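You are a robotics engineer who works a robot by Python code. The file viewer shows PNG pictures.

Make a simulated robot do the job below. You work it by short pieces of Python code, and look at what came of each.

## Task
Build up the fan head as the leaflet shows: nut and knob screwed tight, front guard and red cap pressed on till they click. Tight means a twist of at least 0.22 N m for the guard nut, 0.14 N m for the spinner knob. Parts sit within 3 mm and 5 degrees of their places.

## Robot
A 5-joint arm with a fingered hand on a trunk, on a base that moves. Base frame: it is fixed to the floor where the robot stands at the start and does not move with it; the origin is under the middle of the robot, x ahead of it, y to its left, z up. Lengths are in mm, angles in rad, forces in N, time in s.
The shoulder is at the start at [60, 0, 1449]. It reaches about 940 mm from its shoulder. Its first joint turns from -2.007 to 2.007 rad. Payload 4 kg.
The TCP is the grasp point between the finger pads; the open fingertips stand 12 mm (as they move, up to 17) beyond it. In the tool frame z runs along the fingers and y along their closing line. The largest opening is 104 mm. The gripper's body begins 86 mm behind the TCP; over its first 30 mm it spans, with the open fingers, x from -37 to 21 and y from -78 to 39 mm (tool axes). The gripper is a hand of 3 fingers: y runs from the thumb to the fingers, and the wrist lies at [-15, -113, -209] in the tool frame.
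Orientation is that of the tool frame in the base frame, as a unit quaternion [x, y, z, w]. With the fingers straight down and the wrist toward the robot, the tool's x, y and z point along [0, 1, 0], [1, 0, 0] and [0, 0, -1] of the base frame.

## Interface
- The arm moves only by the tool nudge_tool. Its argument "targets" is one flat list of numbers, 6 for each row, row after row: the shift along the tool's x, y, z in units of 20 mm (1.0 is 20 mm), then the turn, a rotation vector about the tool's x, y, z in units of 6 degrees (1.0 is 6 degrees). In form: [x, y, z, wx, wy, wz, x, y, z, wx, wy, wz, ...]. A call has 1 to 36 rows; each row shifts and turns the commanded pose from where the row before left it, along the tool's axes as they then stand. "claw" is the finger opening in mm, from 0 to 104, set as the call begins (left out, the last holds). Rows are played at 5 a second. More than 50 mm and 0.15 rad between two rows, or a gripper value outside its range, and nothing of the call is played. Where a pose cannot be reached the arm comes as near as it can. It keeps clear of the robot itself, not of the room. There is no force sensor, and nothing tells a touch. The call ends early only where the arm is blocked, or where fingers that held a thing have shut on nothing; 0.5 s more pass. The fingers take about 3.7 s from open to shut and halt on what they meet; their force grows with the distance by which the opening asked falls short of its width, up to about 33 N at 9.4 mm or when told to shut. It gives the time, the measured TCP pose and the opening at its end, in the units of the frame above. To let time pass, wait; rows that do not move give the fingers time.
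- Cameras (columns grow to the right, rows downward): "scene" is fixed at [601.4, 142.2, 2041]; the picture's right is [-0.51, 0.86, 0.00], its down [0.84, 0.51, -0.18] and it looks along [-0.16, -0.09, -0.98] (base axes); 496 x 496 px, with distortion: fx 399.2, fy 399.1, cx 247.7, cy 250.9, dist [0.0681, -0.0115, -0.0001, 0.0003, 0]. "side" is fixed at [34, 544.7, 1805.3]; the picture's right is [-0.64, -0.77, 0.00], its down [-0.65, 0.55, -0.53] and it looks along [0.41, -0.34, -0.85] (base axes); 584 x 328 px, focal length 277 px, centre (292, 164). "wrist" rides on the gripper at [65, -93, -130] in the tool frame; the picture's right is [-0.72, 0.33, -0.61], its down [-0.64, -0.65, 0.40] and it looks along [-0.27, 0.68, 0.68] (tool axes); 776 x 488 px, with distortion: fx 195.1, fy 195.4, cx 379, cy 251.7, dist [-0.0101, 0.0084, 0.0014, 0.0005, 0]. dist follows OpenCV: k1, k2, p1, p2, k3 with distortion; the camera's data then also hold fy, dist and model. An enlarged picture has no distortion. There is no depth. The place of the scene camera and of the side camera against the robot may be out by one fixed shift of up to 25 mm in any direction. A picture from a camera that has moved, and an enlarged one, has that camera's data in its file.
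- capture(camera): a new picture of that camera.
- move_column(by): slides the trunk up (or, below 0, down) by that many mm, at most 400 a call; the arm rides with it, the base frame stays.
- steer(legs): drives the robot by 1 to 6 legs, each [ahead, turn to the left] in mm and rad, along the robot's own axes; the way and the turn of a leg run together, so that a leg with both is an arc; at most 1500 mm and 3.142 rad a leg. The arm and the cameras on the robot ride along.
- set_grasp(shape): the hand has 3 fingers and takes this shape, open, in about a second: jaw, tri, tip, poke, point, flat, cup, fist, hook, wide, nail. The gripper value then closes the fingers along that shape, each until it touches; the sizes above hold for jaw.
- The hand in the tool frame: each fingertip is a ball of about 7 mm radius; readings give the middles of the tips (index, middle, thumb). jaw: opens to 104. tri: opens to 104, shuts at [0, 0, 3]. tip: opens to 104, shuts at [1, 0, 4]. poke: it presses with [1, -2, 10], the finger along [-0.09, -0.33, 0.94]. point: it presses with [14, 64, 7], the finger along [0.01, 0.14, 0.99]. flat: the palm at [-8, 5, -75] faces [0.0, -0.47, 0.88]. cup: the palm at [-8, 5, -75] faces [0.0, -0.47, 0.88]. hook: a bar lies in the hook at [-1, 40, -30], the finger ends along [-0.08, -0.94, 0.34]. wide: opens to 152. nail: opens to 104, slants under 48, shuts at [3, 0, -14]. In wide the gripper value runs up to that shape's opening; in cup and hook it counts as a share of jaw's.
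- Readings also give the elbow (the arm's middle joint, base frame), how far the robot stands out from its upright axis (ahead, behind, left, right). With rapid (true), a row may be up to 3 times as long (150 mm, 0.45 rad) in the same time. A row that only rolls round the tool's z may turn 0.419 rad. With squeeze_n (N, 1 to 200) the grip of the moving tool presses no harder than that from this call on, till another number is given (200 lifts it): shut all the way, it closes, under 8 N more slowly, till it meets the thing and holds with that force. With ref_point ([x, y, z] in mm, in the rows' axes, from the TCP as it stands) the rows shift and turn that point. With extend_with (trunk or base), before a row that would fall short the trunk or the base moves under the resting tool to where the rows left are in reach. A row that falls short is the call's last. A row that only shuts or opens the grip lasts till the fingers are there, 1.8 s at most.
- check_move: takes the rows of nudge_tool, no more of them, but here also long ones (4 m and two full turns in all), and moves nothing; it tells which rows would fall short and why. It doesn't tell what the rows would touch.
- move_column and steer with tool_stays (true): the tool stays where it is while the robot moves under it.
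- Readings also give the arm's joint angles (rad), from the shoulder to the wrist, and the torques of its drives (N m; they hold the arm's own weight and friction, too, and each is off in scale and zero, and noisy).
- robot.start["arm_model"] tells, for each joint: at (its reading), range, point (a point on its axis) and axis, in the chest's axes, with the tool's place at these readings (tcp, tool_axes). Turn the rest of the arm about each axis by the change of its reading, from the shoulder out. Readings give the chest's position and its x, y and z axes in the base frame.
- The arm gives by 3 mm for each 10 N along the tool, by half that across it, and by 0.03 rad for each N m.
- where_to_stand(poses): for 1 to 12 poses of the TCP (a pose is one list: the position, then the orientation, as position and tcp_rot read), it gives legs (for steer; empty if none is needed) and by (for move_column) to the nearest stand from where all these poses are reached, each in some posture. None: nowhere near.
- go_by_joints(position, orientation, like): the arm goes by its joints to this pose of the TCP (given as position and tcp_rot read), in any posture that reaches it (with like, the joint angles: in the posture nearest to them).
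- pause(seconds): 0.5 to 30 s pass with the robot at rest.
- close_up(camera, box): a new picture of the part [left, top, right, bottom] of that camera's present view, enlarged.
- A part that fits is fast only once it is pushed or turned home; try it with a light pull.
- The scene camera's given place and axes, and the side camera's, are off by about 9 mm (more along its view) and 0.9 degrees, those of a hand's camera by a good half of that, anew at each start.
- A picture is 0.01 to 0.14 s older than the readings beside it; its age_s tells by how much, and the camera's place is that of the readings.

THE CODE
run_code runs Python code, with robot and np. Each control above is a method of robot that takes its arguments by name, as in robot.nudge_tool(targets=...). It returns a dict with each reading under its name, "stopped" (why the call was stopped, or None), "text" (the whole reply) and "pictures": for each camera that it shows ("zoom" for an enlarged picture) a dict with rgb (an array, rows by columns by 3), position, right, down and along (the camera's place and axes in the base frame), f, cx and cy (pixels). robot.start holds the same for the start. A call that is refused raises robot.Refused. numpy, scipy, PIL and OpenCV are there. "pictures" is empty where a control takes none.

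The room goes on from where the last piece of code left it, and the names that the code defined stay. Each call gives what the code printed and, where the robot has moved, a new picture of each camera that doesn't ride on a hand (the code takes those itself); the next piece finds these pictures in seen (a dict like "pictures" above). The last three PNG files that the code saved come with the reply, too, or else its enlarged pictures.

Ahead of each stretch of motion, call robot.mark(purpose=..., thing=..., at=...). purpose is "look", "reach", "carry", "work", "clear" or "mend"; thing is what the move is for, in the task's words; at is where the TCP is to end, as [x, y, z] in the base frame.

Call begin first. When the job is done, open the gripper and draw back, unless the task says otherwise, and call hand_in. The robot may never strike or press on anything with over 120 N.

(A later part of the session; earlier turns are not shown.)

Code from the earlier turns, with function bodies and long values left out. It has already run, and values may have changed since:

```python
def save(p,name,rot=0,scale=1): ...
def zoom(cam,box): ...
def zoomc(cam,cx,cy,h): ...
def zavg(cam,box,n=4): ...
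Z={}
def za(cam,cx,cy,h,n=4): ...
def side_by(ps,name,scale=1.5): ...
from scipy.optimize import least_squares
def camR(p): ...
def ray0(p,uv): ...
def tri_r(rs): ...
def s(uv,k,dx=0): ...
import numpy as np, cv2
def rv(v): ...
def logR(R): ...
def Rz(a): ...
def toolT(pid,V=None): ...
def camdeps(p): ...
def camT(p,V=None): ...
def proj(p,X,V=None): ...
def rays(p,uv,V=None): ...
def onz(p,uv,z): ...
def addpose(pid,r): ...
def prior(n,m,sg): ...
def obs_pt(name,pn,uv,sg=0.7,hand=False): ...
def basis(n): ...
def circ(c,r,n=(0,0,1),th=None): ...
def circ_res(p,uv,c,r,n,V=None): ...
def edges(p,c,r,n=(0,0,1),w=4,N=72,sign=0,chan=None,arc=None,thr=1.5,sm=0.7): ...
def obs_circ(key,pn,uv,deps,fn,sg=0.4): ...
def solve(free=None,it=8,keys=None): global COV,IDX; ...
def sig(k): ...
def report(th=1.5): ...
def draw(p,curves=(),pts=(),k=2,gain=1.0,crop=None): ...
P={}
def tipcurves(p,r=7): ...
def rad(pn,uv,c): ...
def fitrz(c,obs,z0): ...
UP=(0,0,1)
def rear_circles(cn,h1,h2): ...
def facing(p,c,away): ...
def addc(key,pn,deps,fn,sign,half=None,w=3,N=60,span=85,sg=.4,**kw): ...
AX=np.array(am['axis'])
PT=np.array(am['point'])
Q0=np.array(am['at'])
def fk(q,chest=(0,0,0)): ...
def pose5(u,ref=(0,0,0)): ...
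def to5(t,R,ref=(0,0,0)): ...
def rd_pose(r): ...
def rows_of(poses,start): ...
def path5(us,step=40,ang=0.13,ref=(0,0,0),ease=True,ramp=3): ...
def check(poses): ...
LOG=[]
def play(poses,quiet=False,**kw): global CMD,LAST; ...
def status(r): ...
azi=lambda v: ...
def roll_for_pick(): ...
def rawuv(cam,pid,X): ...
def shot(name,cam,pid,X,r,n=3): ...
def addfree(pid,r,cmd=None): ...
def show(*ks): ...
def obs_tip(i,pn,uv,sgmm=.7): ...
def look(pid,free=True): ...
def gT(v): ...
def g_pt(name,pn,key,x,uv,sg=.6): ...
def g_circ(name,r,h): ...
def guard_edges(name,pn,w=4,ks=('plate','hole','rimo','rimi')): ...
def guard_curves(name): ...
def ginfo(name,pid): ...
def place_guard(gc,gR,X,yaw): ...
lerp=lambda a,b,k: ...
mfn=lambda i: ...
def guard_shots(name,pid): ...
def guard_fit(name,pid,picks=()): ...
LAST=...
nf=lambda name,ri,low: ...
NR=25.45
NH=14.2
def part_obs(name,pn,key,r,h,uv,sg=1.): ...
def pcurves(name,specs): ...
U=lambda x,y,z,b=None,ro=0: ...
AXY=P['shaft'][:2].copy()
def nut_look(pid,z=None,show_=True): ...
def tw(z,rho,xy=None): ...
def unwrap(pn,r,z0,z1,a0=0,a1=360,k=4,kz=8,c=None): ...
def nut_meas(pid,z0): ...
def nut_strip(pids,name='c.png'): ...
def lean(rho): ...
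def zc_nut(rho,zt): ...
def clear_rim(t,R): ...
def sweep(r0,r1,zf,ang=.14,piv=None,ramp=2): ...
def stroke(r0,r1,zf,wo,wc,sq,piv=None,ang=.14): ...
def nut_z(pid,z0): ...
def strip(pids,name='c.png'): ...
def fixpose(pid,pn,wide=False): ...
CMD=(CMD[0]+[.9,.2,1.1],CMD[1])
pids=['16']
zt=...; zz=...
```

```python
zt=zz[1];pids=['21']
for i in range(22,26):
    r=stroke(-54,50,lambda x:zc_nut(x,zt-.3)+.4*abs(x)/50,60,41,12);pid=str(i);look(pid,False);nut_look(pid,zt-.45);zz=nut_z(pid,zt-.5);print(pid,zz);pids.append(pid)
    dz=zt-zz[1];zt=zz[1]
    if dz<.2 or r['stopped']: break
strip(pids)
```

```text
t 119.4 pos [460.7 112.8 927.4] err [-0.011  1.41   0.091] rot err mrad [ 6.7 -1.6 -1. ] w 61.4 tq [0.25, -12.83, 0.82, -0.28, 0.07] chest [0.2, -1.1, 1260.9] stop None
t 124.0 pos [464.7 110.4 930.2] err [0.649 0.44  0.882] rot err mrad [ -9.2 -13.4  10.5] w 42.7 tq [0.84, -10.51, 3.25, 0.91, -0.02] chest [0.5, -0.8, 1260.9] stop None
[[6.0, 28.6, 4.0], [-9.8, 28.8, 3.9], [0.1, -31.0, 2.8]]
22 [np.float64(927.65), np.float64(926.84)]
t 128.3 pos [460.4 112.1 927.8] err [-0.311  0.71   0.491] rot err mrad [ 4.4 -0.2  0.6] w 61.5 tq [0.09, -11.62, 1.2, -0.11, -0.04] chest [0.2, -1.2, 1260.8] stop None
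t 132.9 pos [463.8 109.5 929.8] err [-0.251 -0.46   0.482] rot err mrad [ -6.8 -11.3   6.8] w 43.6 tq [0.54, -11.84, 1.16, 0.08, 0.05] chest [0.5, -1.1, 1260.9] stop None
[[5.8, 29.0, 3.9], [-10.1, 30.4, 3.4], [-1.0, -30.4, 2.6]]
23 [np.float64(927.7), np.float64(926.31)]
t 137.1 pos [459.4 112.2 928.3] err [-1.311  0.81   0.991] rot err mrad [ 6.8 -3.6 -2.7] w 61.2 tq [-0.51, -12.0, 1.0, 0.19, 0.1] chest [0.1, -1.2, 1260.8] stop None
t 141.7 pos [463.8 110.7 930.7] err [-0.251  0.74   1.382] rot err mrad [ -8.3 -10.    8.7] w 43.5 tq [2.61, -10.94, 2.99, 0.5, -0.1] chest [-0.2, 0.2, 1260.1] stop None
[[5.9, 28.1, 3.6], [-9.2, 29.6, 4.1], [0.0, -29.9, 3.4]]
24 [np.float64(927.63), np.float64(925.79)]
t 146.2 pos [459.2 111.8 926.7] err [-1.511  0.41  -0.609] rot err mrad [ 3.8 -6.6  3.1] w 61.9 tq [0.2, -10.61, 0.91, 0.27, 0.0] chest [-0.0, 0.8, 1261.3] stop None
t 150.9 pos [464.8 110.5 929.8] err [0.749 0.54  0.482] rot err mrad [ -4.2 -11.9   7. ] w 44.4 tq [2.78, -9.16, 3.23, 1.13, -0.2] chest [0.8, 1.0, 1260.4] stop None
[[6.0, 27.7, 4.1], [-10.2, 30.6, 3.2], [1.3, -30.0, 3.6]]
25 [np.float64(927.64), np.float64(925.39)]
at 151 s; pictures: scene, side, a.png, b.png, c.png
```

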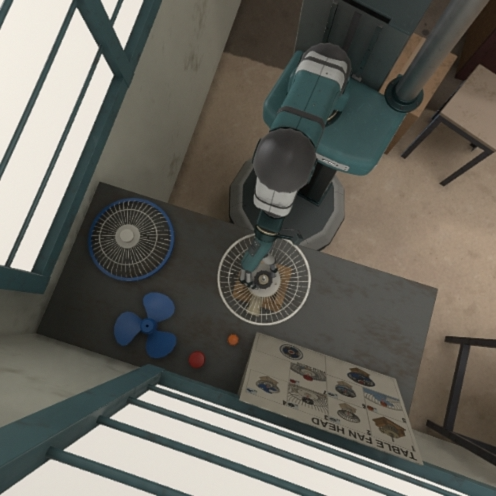

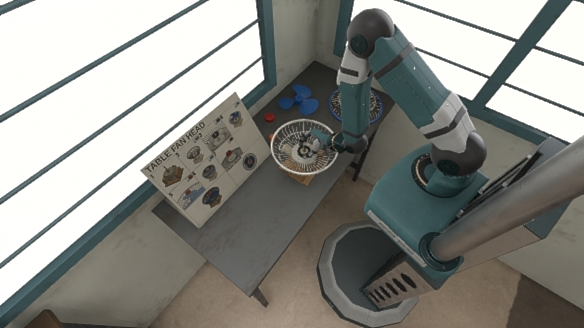

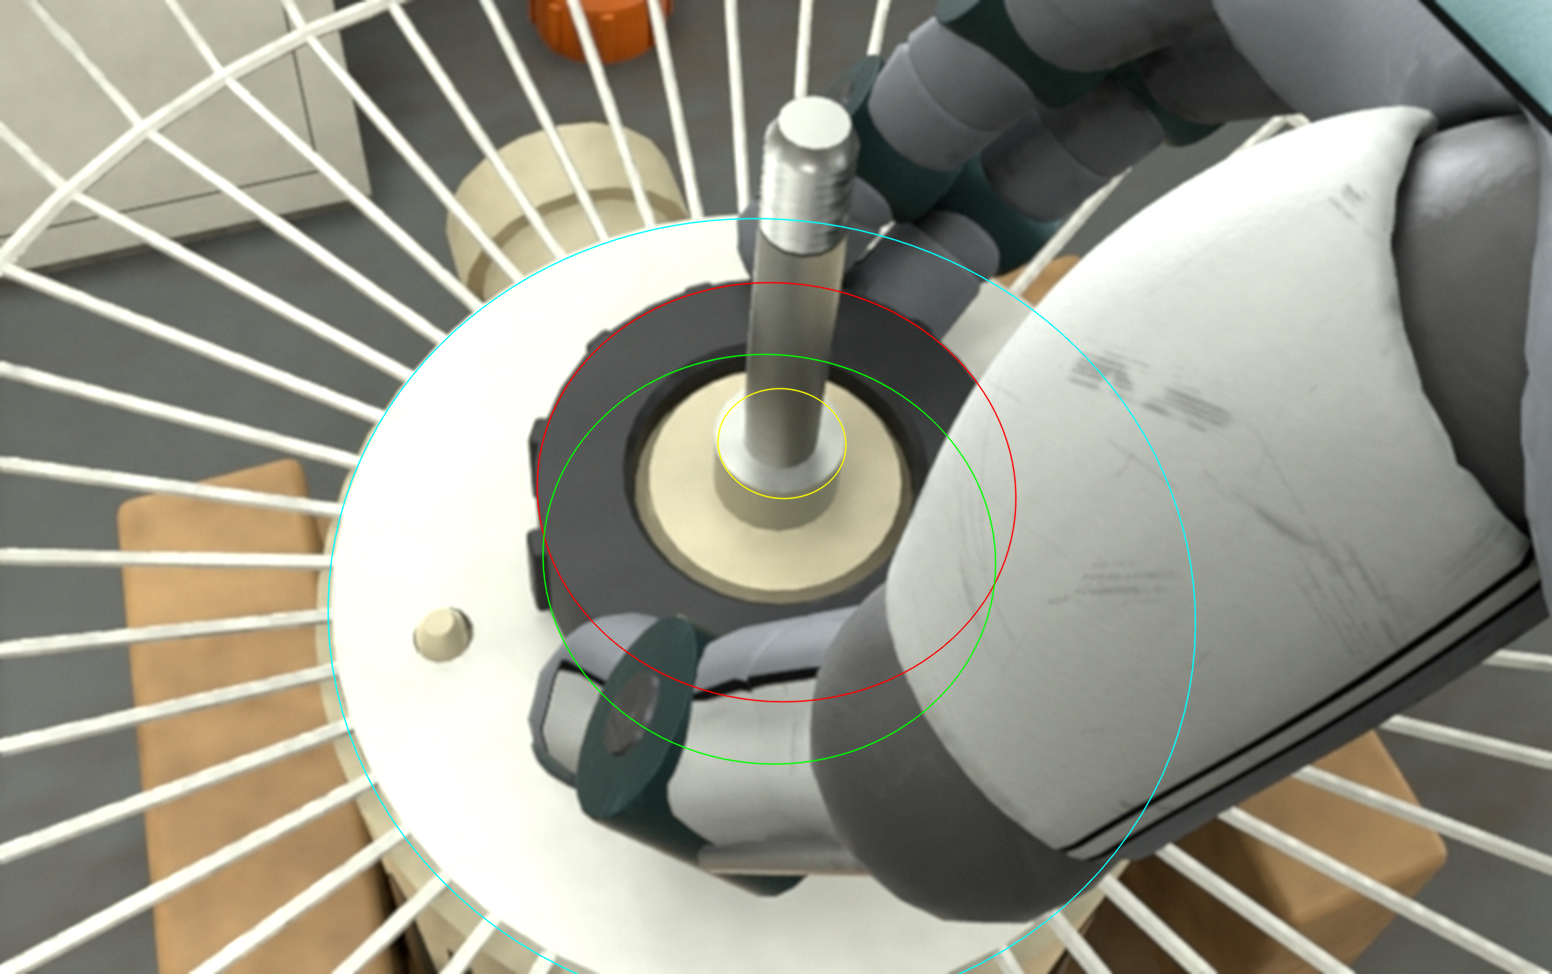

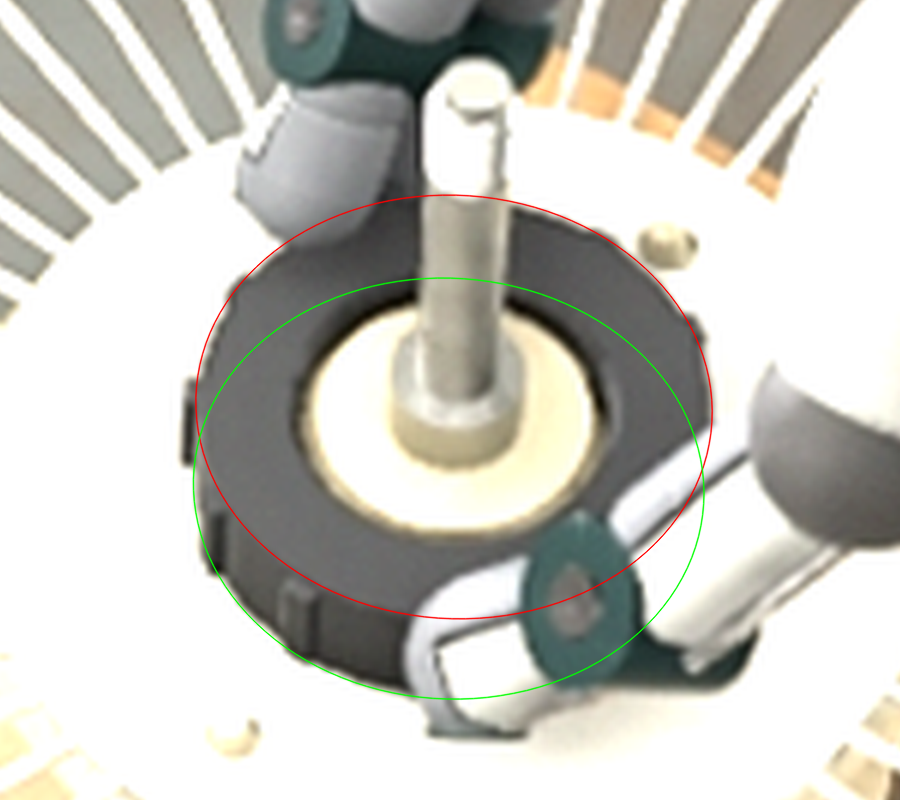

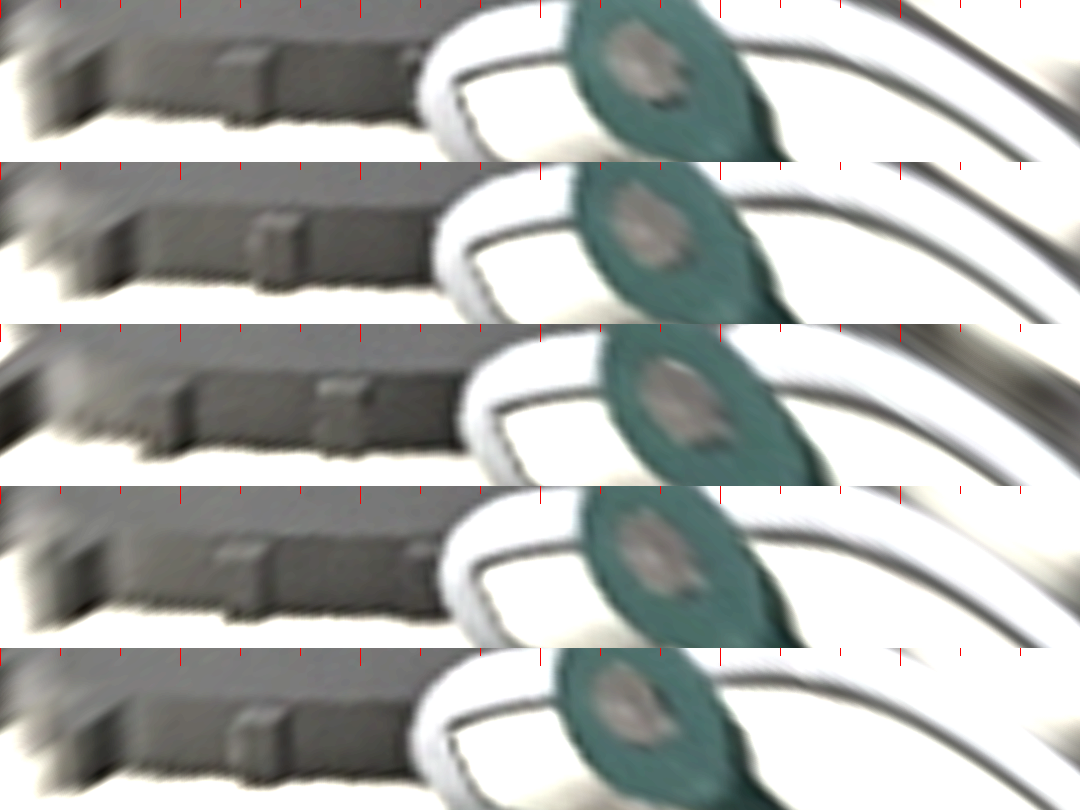

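```python
def rib_phase(pid,zt,suf='_w',a0=118,a1=178):
    a=unwrap('n'+pid+suf,NR+.7,zt-2.6,zt-1.4,a0,a1,k=4,kz=8).astype(float).mean((0,2));th=np.radians(np.arange(a0,a1,.25))
    a=a-np.polyval(np.polyfit(th,a,1),th);return (np.degrees(np.angle(np.sum(a*np.exp(12j*th))))/12)%30
r=stroke(-45,15,lambda x:zc_nut(x,925.2)+.3,60,38,22);look('26',False);nut_look('26',925.1);fixpose('26','n26_w');print(nut_z('26',925.1),rib_phase('26',925.1))
nut_strip(['25','26'])
```

```text
t 155.4 pos [461.  111.7 927.8] err [-0.111  0.005  1.036] rot err mrad [ 4.3 -8.2  0.8] w 60.8 tq [-0.09, -10.69, 1.55, 0.47, -0.07] chest [-0.0, -0.4, 1260.2] stop None
t 158.5 pos [462.9 110.2 925.3] err [-1.121 -1.423  0.096] rot err mrad [-7.   1.7  9.6] w 42.9 tq [2.54, -11.17, -0.42, -0.07, -0.07] chest [-0.2, 0.1, 1261.3] stop None
[[5.6, 29.3, 4.8], [-11.2, 28.6, 3.1], [0.6, -28.7, 3.1]]
[np.float64(927.57), np.float64(925.16)] 15.392538844763672
at 158 s; pictures: scene, side, a.png, b.png, c.png
```

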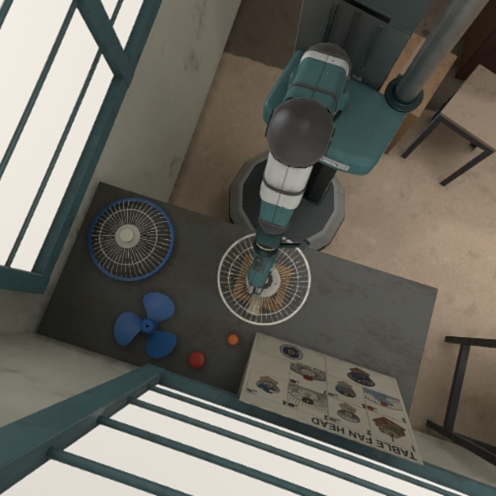

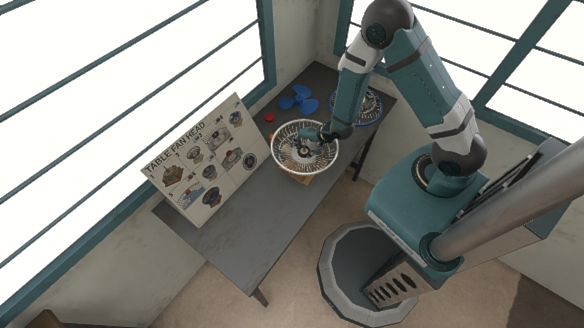

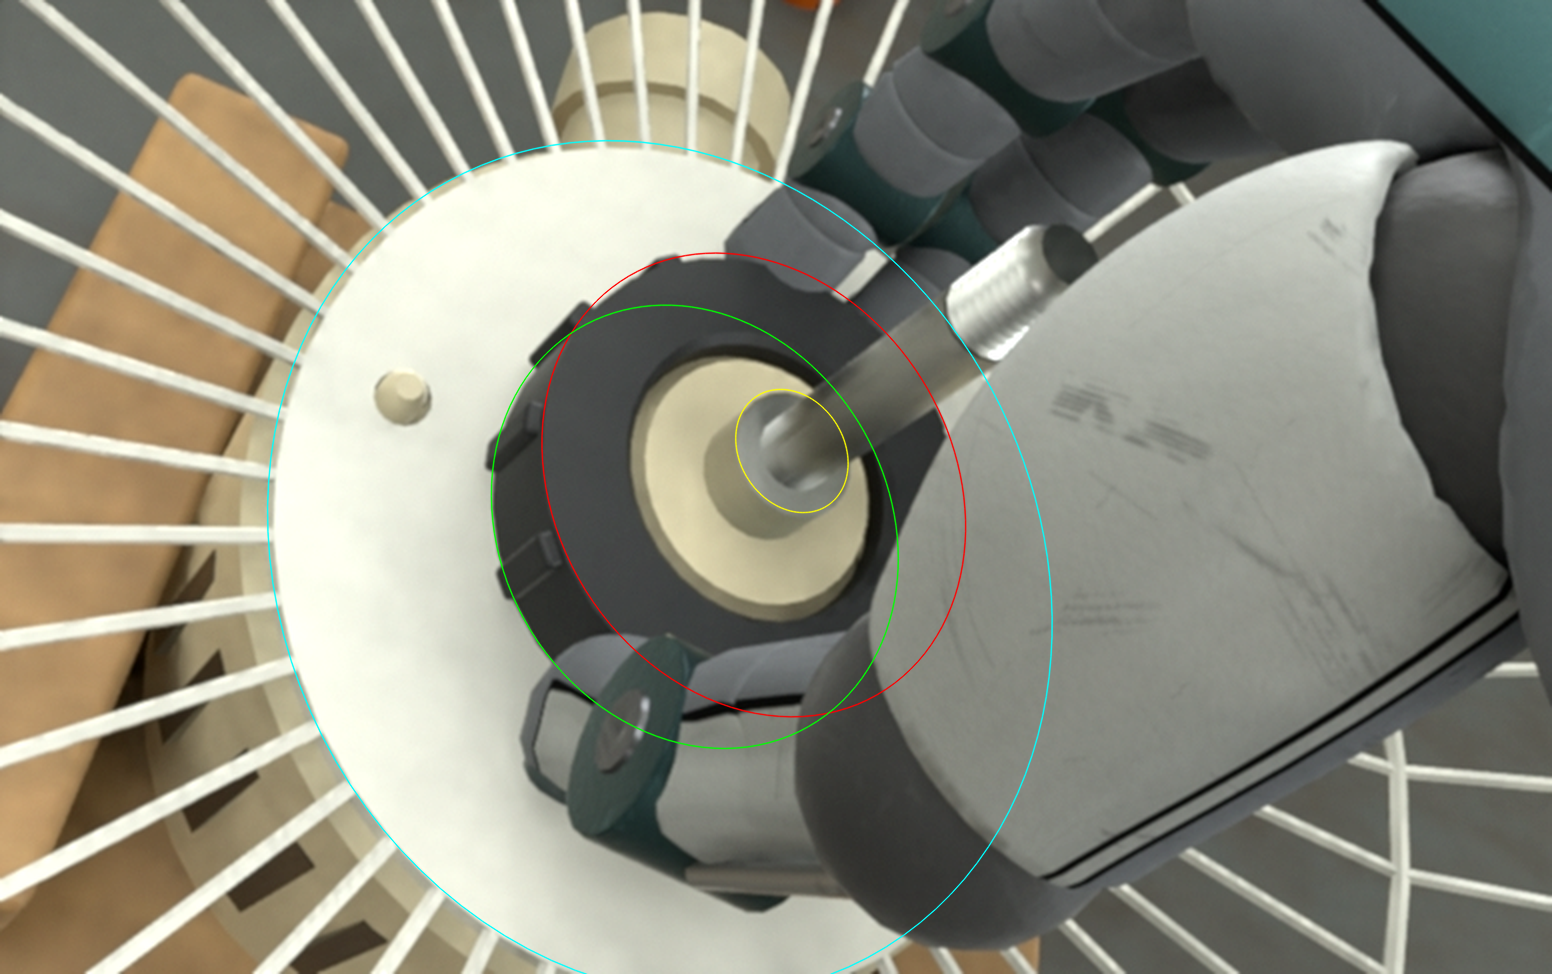

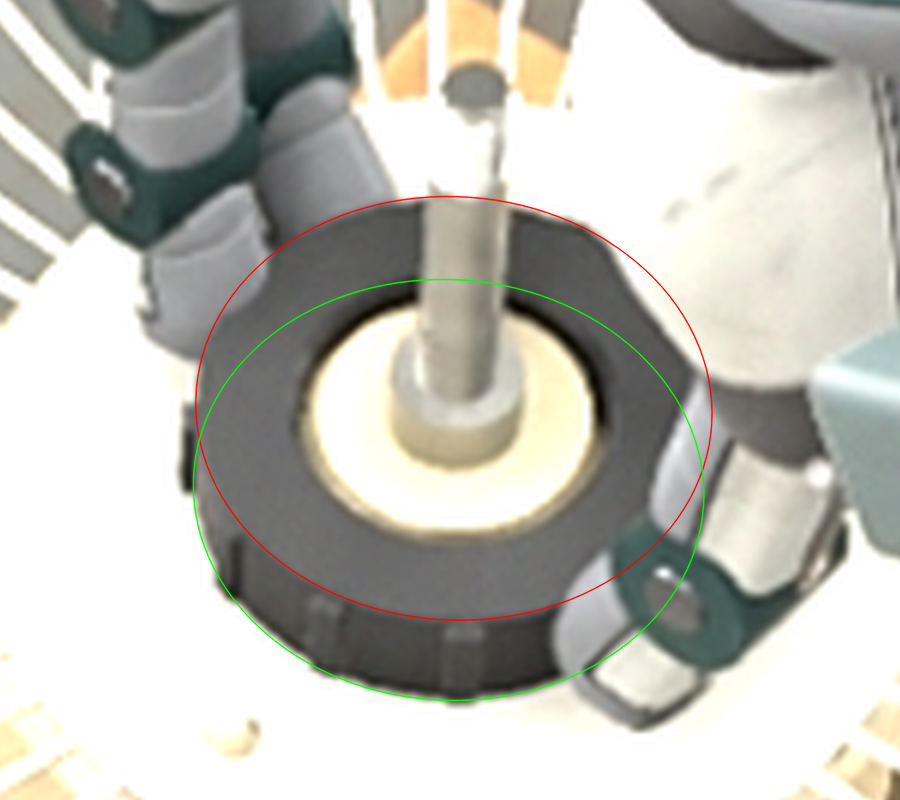

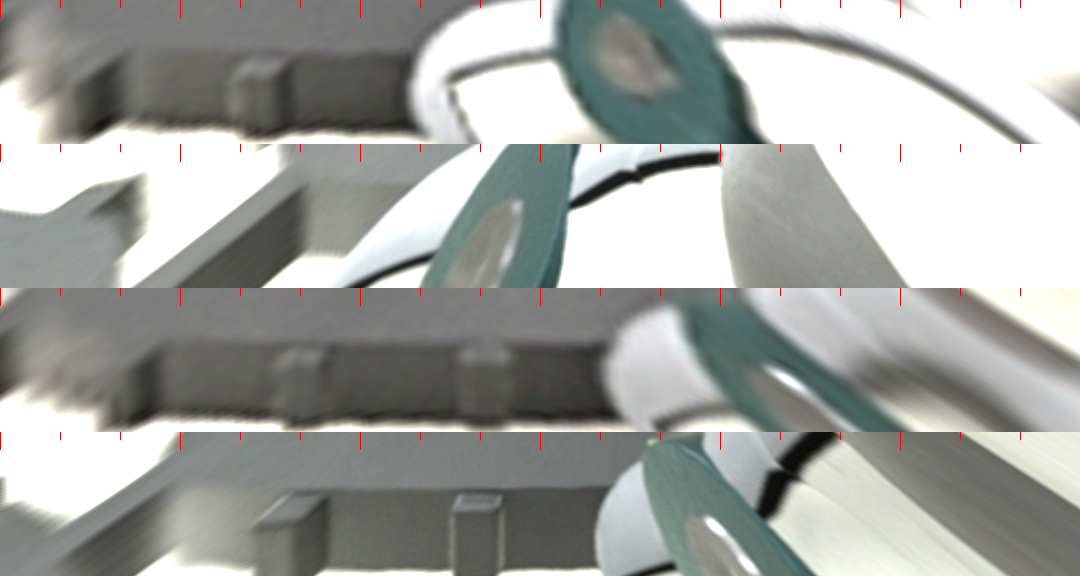

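```python
r=play(sweep(15,38,lambda x:zc_nut(x,925.2)+.3,.09));print(r['fingertips']);look('27',False);nut_look('27',925.1);fixpose('27','n27_w');print(nut_z('27',925.1))
nut_strip(['26','27'])
```

```text
t 160.2 pos [463.6 111.  928.1] err [-0.688  0.377  0.271] rot err mrad [-10.8  -6.6  12.6] w 42.3 tq [1.46, -11.78, 1.3, 0.26, 0.17] chest [0.3, 0.0, 1261.4] stop None
[[5.6, 29.3, 4.8], [-10.3, 30.1, 2.8], [-1.8, -29.0, 2.7]]
[np.float64(927.74), np.float64(925.2)]
at 160 s; pictures: scene, side, a.png, b.png, c.png
```

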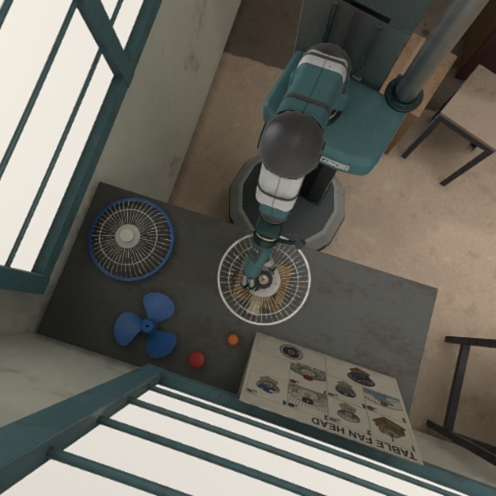

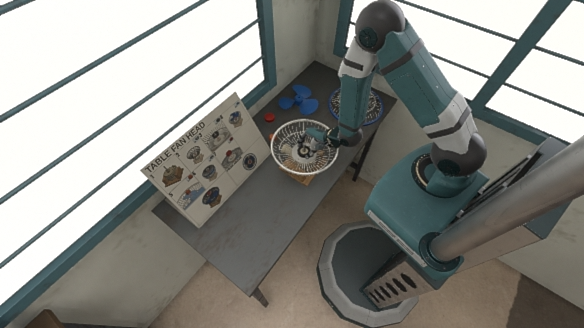

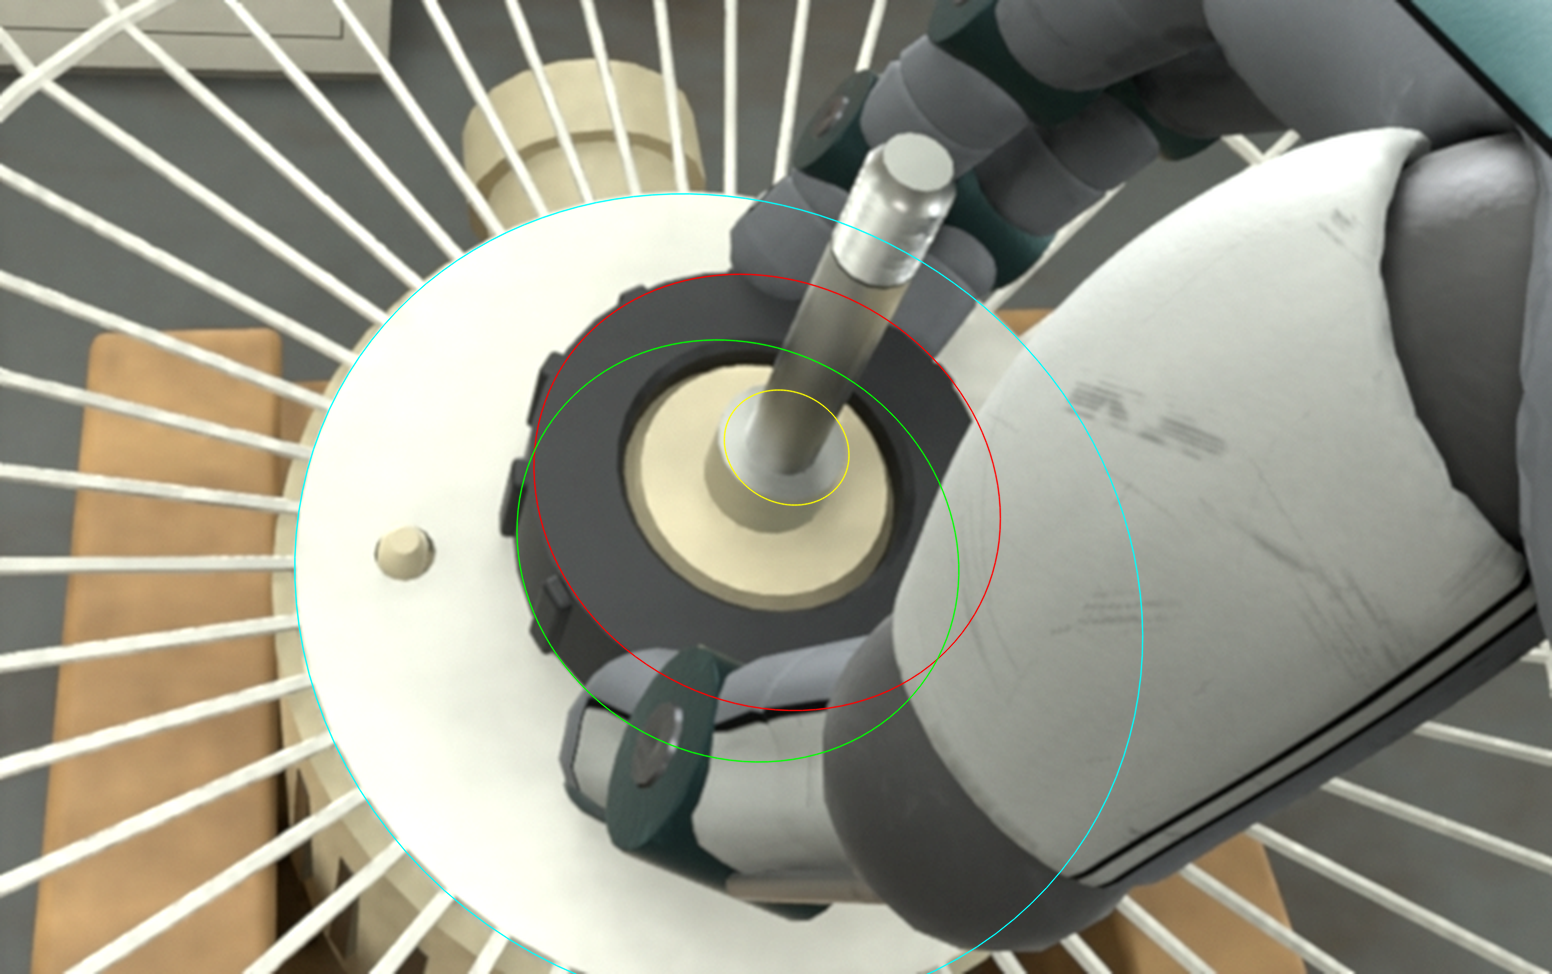

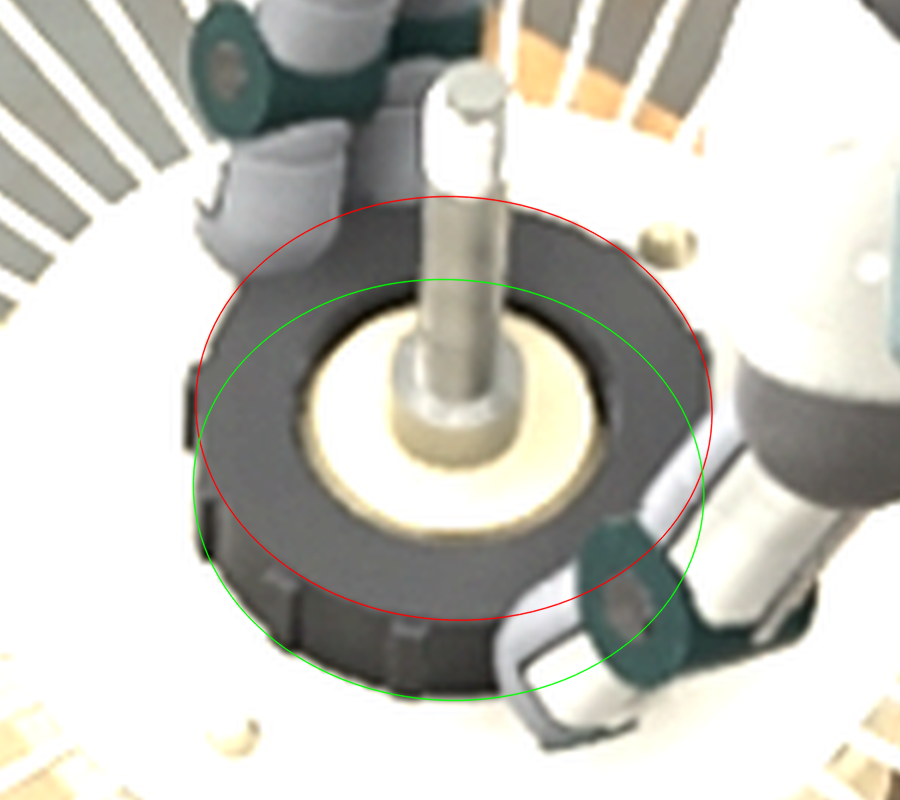

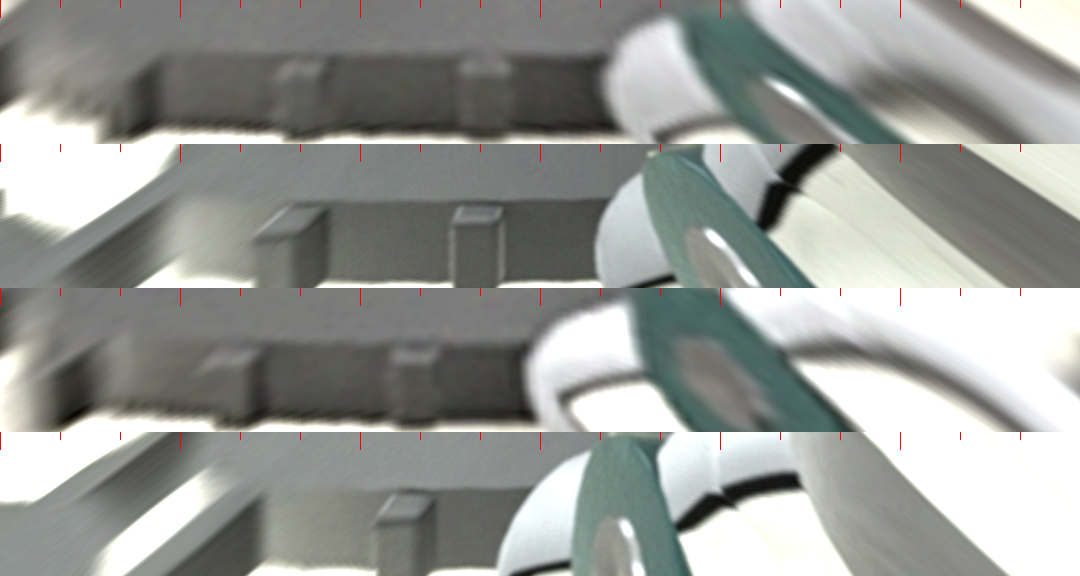

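```python
zf=lambda x:zc_nut(x,925.2)+.6
play([CMD]+sweep(38,-16,lambda x:zf(x)+.3,.148),claw=58)
r=play([CMD],claw=36,squeeze_n=26);print(r['fingertips']);look('28',False);nut_look('28',925.1,False);fixpose('28','n28_w')
r=play(sweep(-16,8,lambda x:921.8,.07));print(r['fingertips']);look('29',False);nut_look('29',925.1);fixpose('29','n29_w');print(nut_z('29',925.1))
nut_strip(['27','28','29'])
```

```text
t 163.1 pos [461.8 111.4 926.4] err [-0.876 -0.763  1.334] rot err mrad [ 2.3 -8.5  0.4] w 59.1 tq [-0.52, -11.54, -0.28, 0.27, -0.09] chest [-0.0, -0.7, 1259.9] stop None
t 164.2 pos [461.4 111.5 926.5] err [-1.276 -0.663  1.434] rot err mrad [ 5.2 -7.9 -1.3] w 41.2 tq [-1.13, -11.73, -0.98, 0.29, 0.04] chest [-0.0, -1.1, 1260.0] stop None
[[5.0, 30.2, 3.7], [-10.9, 29.8, 3.1], [-0.4, -28.2, 3.0]]
t 166.1 pos [463.9 111.5 925.1] err [ 0.108 -0.335 -0.598] rot err mrad [-6.2 -4.1 11.7] w 42.0 tq [-1.02, -12.09, -0.11, -0.15, 0.27] chest [0.4, -0.9, 1259.9] stop None
[[5.9, 30.5, 4.5], [-11.6, 29.3, 2.1], [-0.8, -28.0, 2.8]]
[np.float64(927.73), np.float64(925.09)]
at 166 s; pictures: scene, side, a.png, b.png, c.png
```

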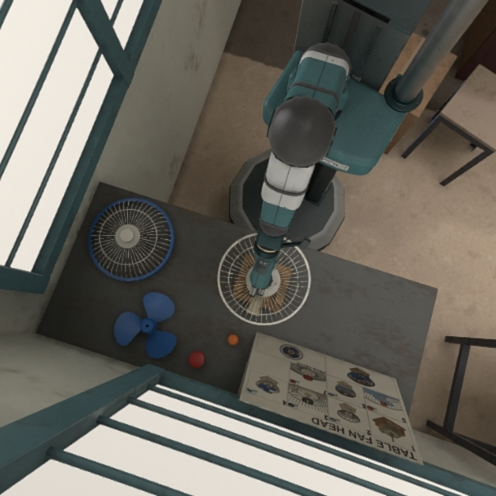

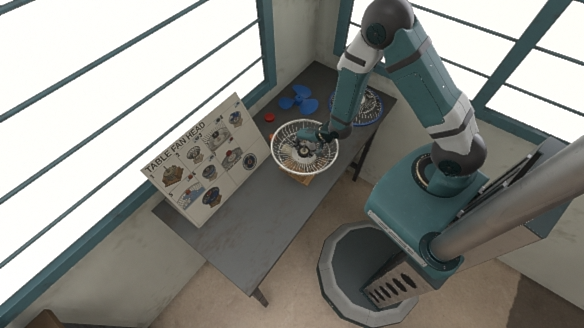

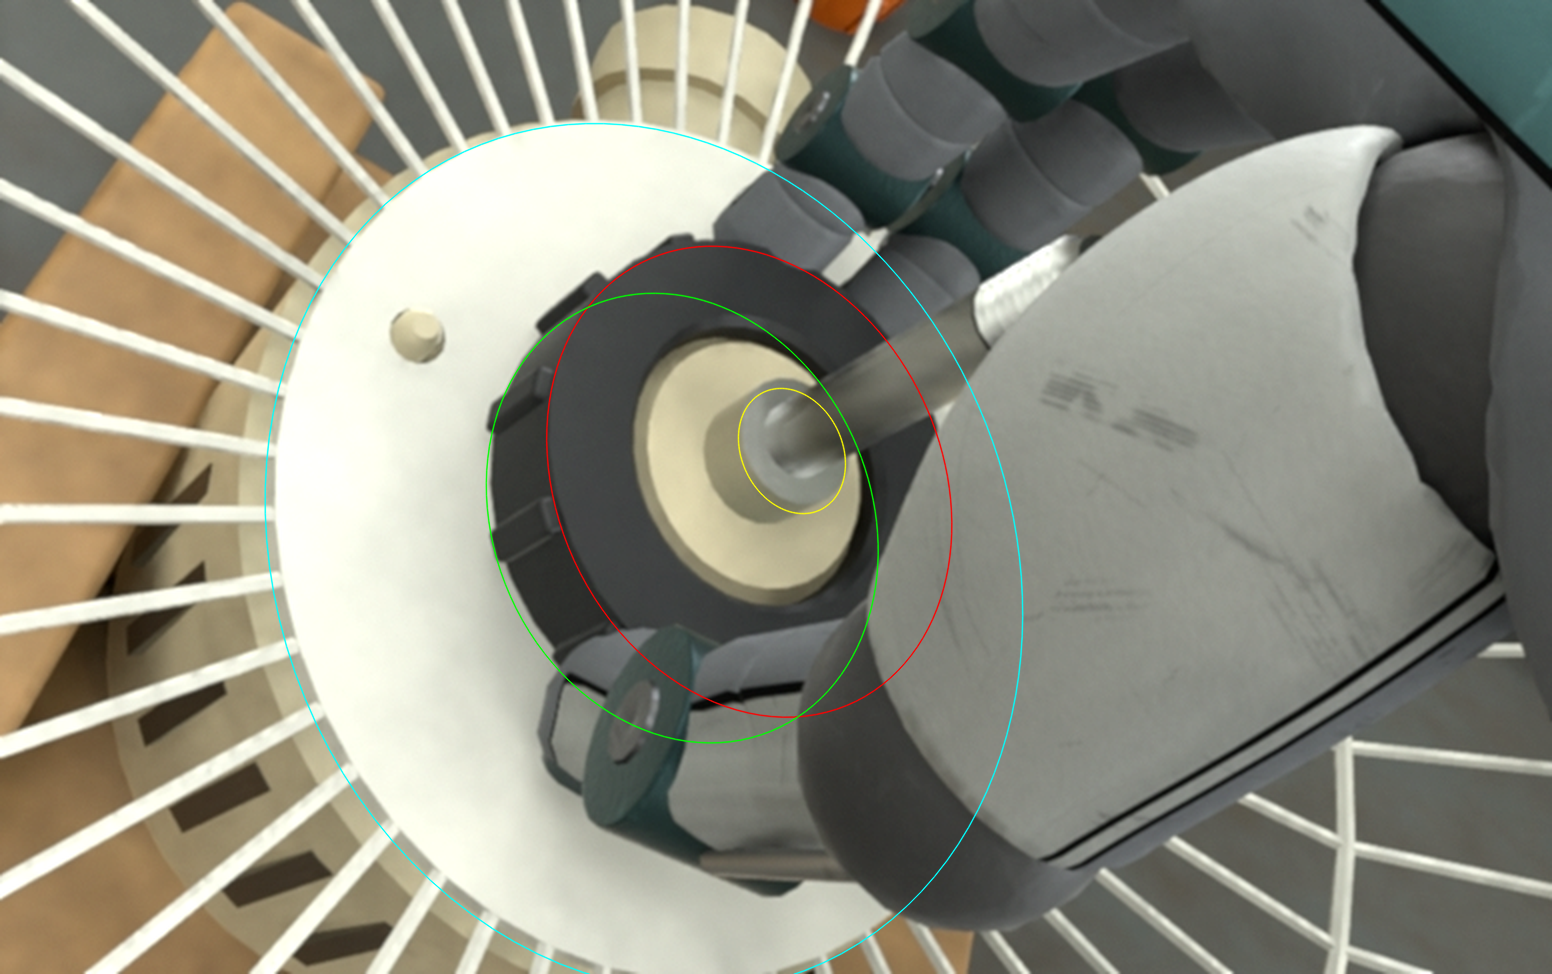

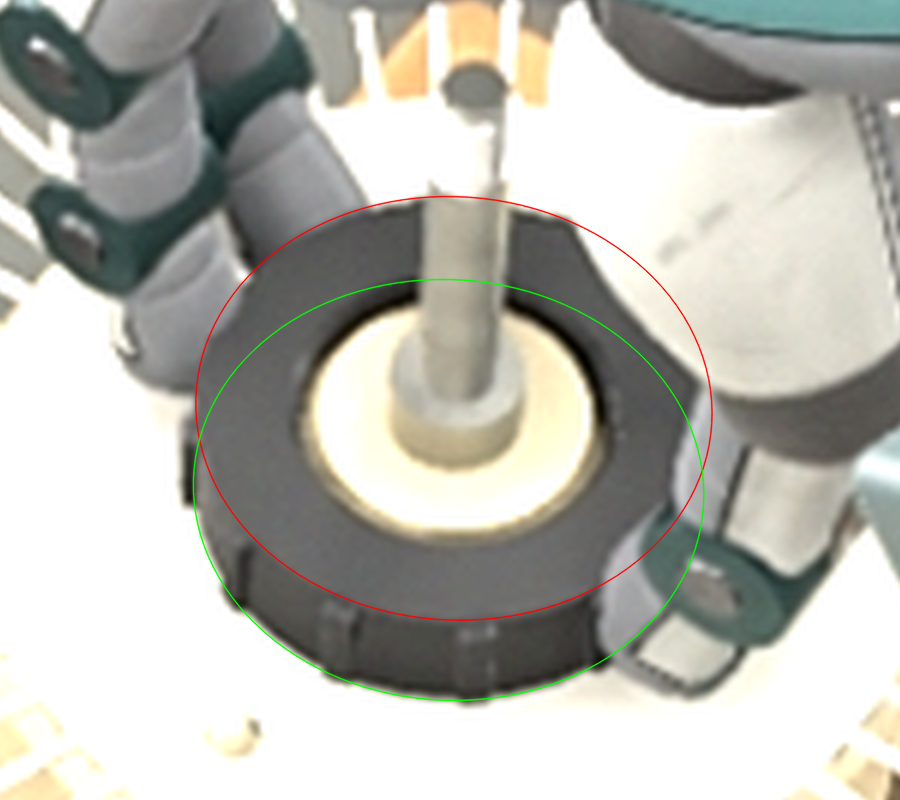

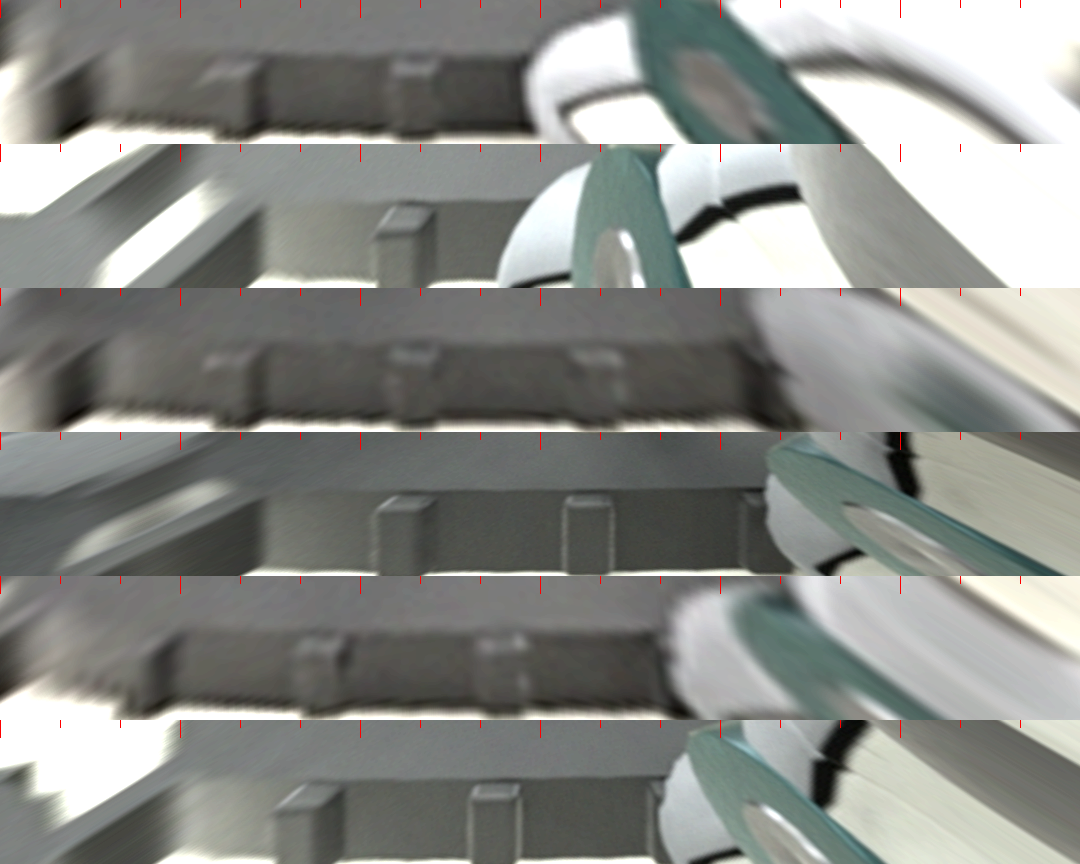

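```python
r=play(sweep(8,27,lambda x:max(921.8,zc_nut(x,925.2)),.07));print(r['fingertips']);look('30',False);nut_look('30',925.1);fixpose('30','n30_w');print(nut_z('30',925.1))
nut_strip(['29','30'])
def jac(rr,X):
    q=rr['joint angles'];ch=np.array(rr['chest position']);J=[];Rc=np.eye(3);tc=np.zeros(3)
    for i in range(7):
        if not AX[i].any(): continue
        a=Rc@AX[i];p_=Rc@PT[i]+tc+ch;J.append(np.r_[np.cross(a,(X-p_)/1000),a])
        M=rv(AX[i]/np.linalg.norm(AX[i])*(q[i]-Q0[i]));tc=tc+Rc@(PT[i]-M@PT[i]);Rc=Rc@M
    return np.array(J)
print(jac(LAST,np.r_[AXY,922]))
```

```text
t 167.9 pos [463.8 113.3 927.2] err [-0.465  2.147  0.938] rot err mrad [ -8.1 -10.5  18.2] w 41.3 tq [-1.01, -11.62, -0.26, 0.03, 0.71] chest [-0.1, -1.2, 1260.0] stop None
[[4.6, 28.5, 3.8], [-9.9, 30.6, 3.9], [-5.5, -28.0, 2.3]]
[np.float64(927.63), np.float64(925.14)]
[[ 0.111 -0.405  0.     0.     0.    -1.   ]
 [-0.331 -0.069 -0.419 -0.205  0.979  0.   ]
 [-0.543 -0.114 -0.155 -0.205  0.979  0.   ]
 [-0.195 -0.041 -0.136 -0.205  0.979  0.   ]
 [ 0.014  0.03   0.017  0.639  0.133 -0.758]]
at 168 s; pictures: scene, side, a.png, b.png, c.png
```

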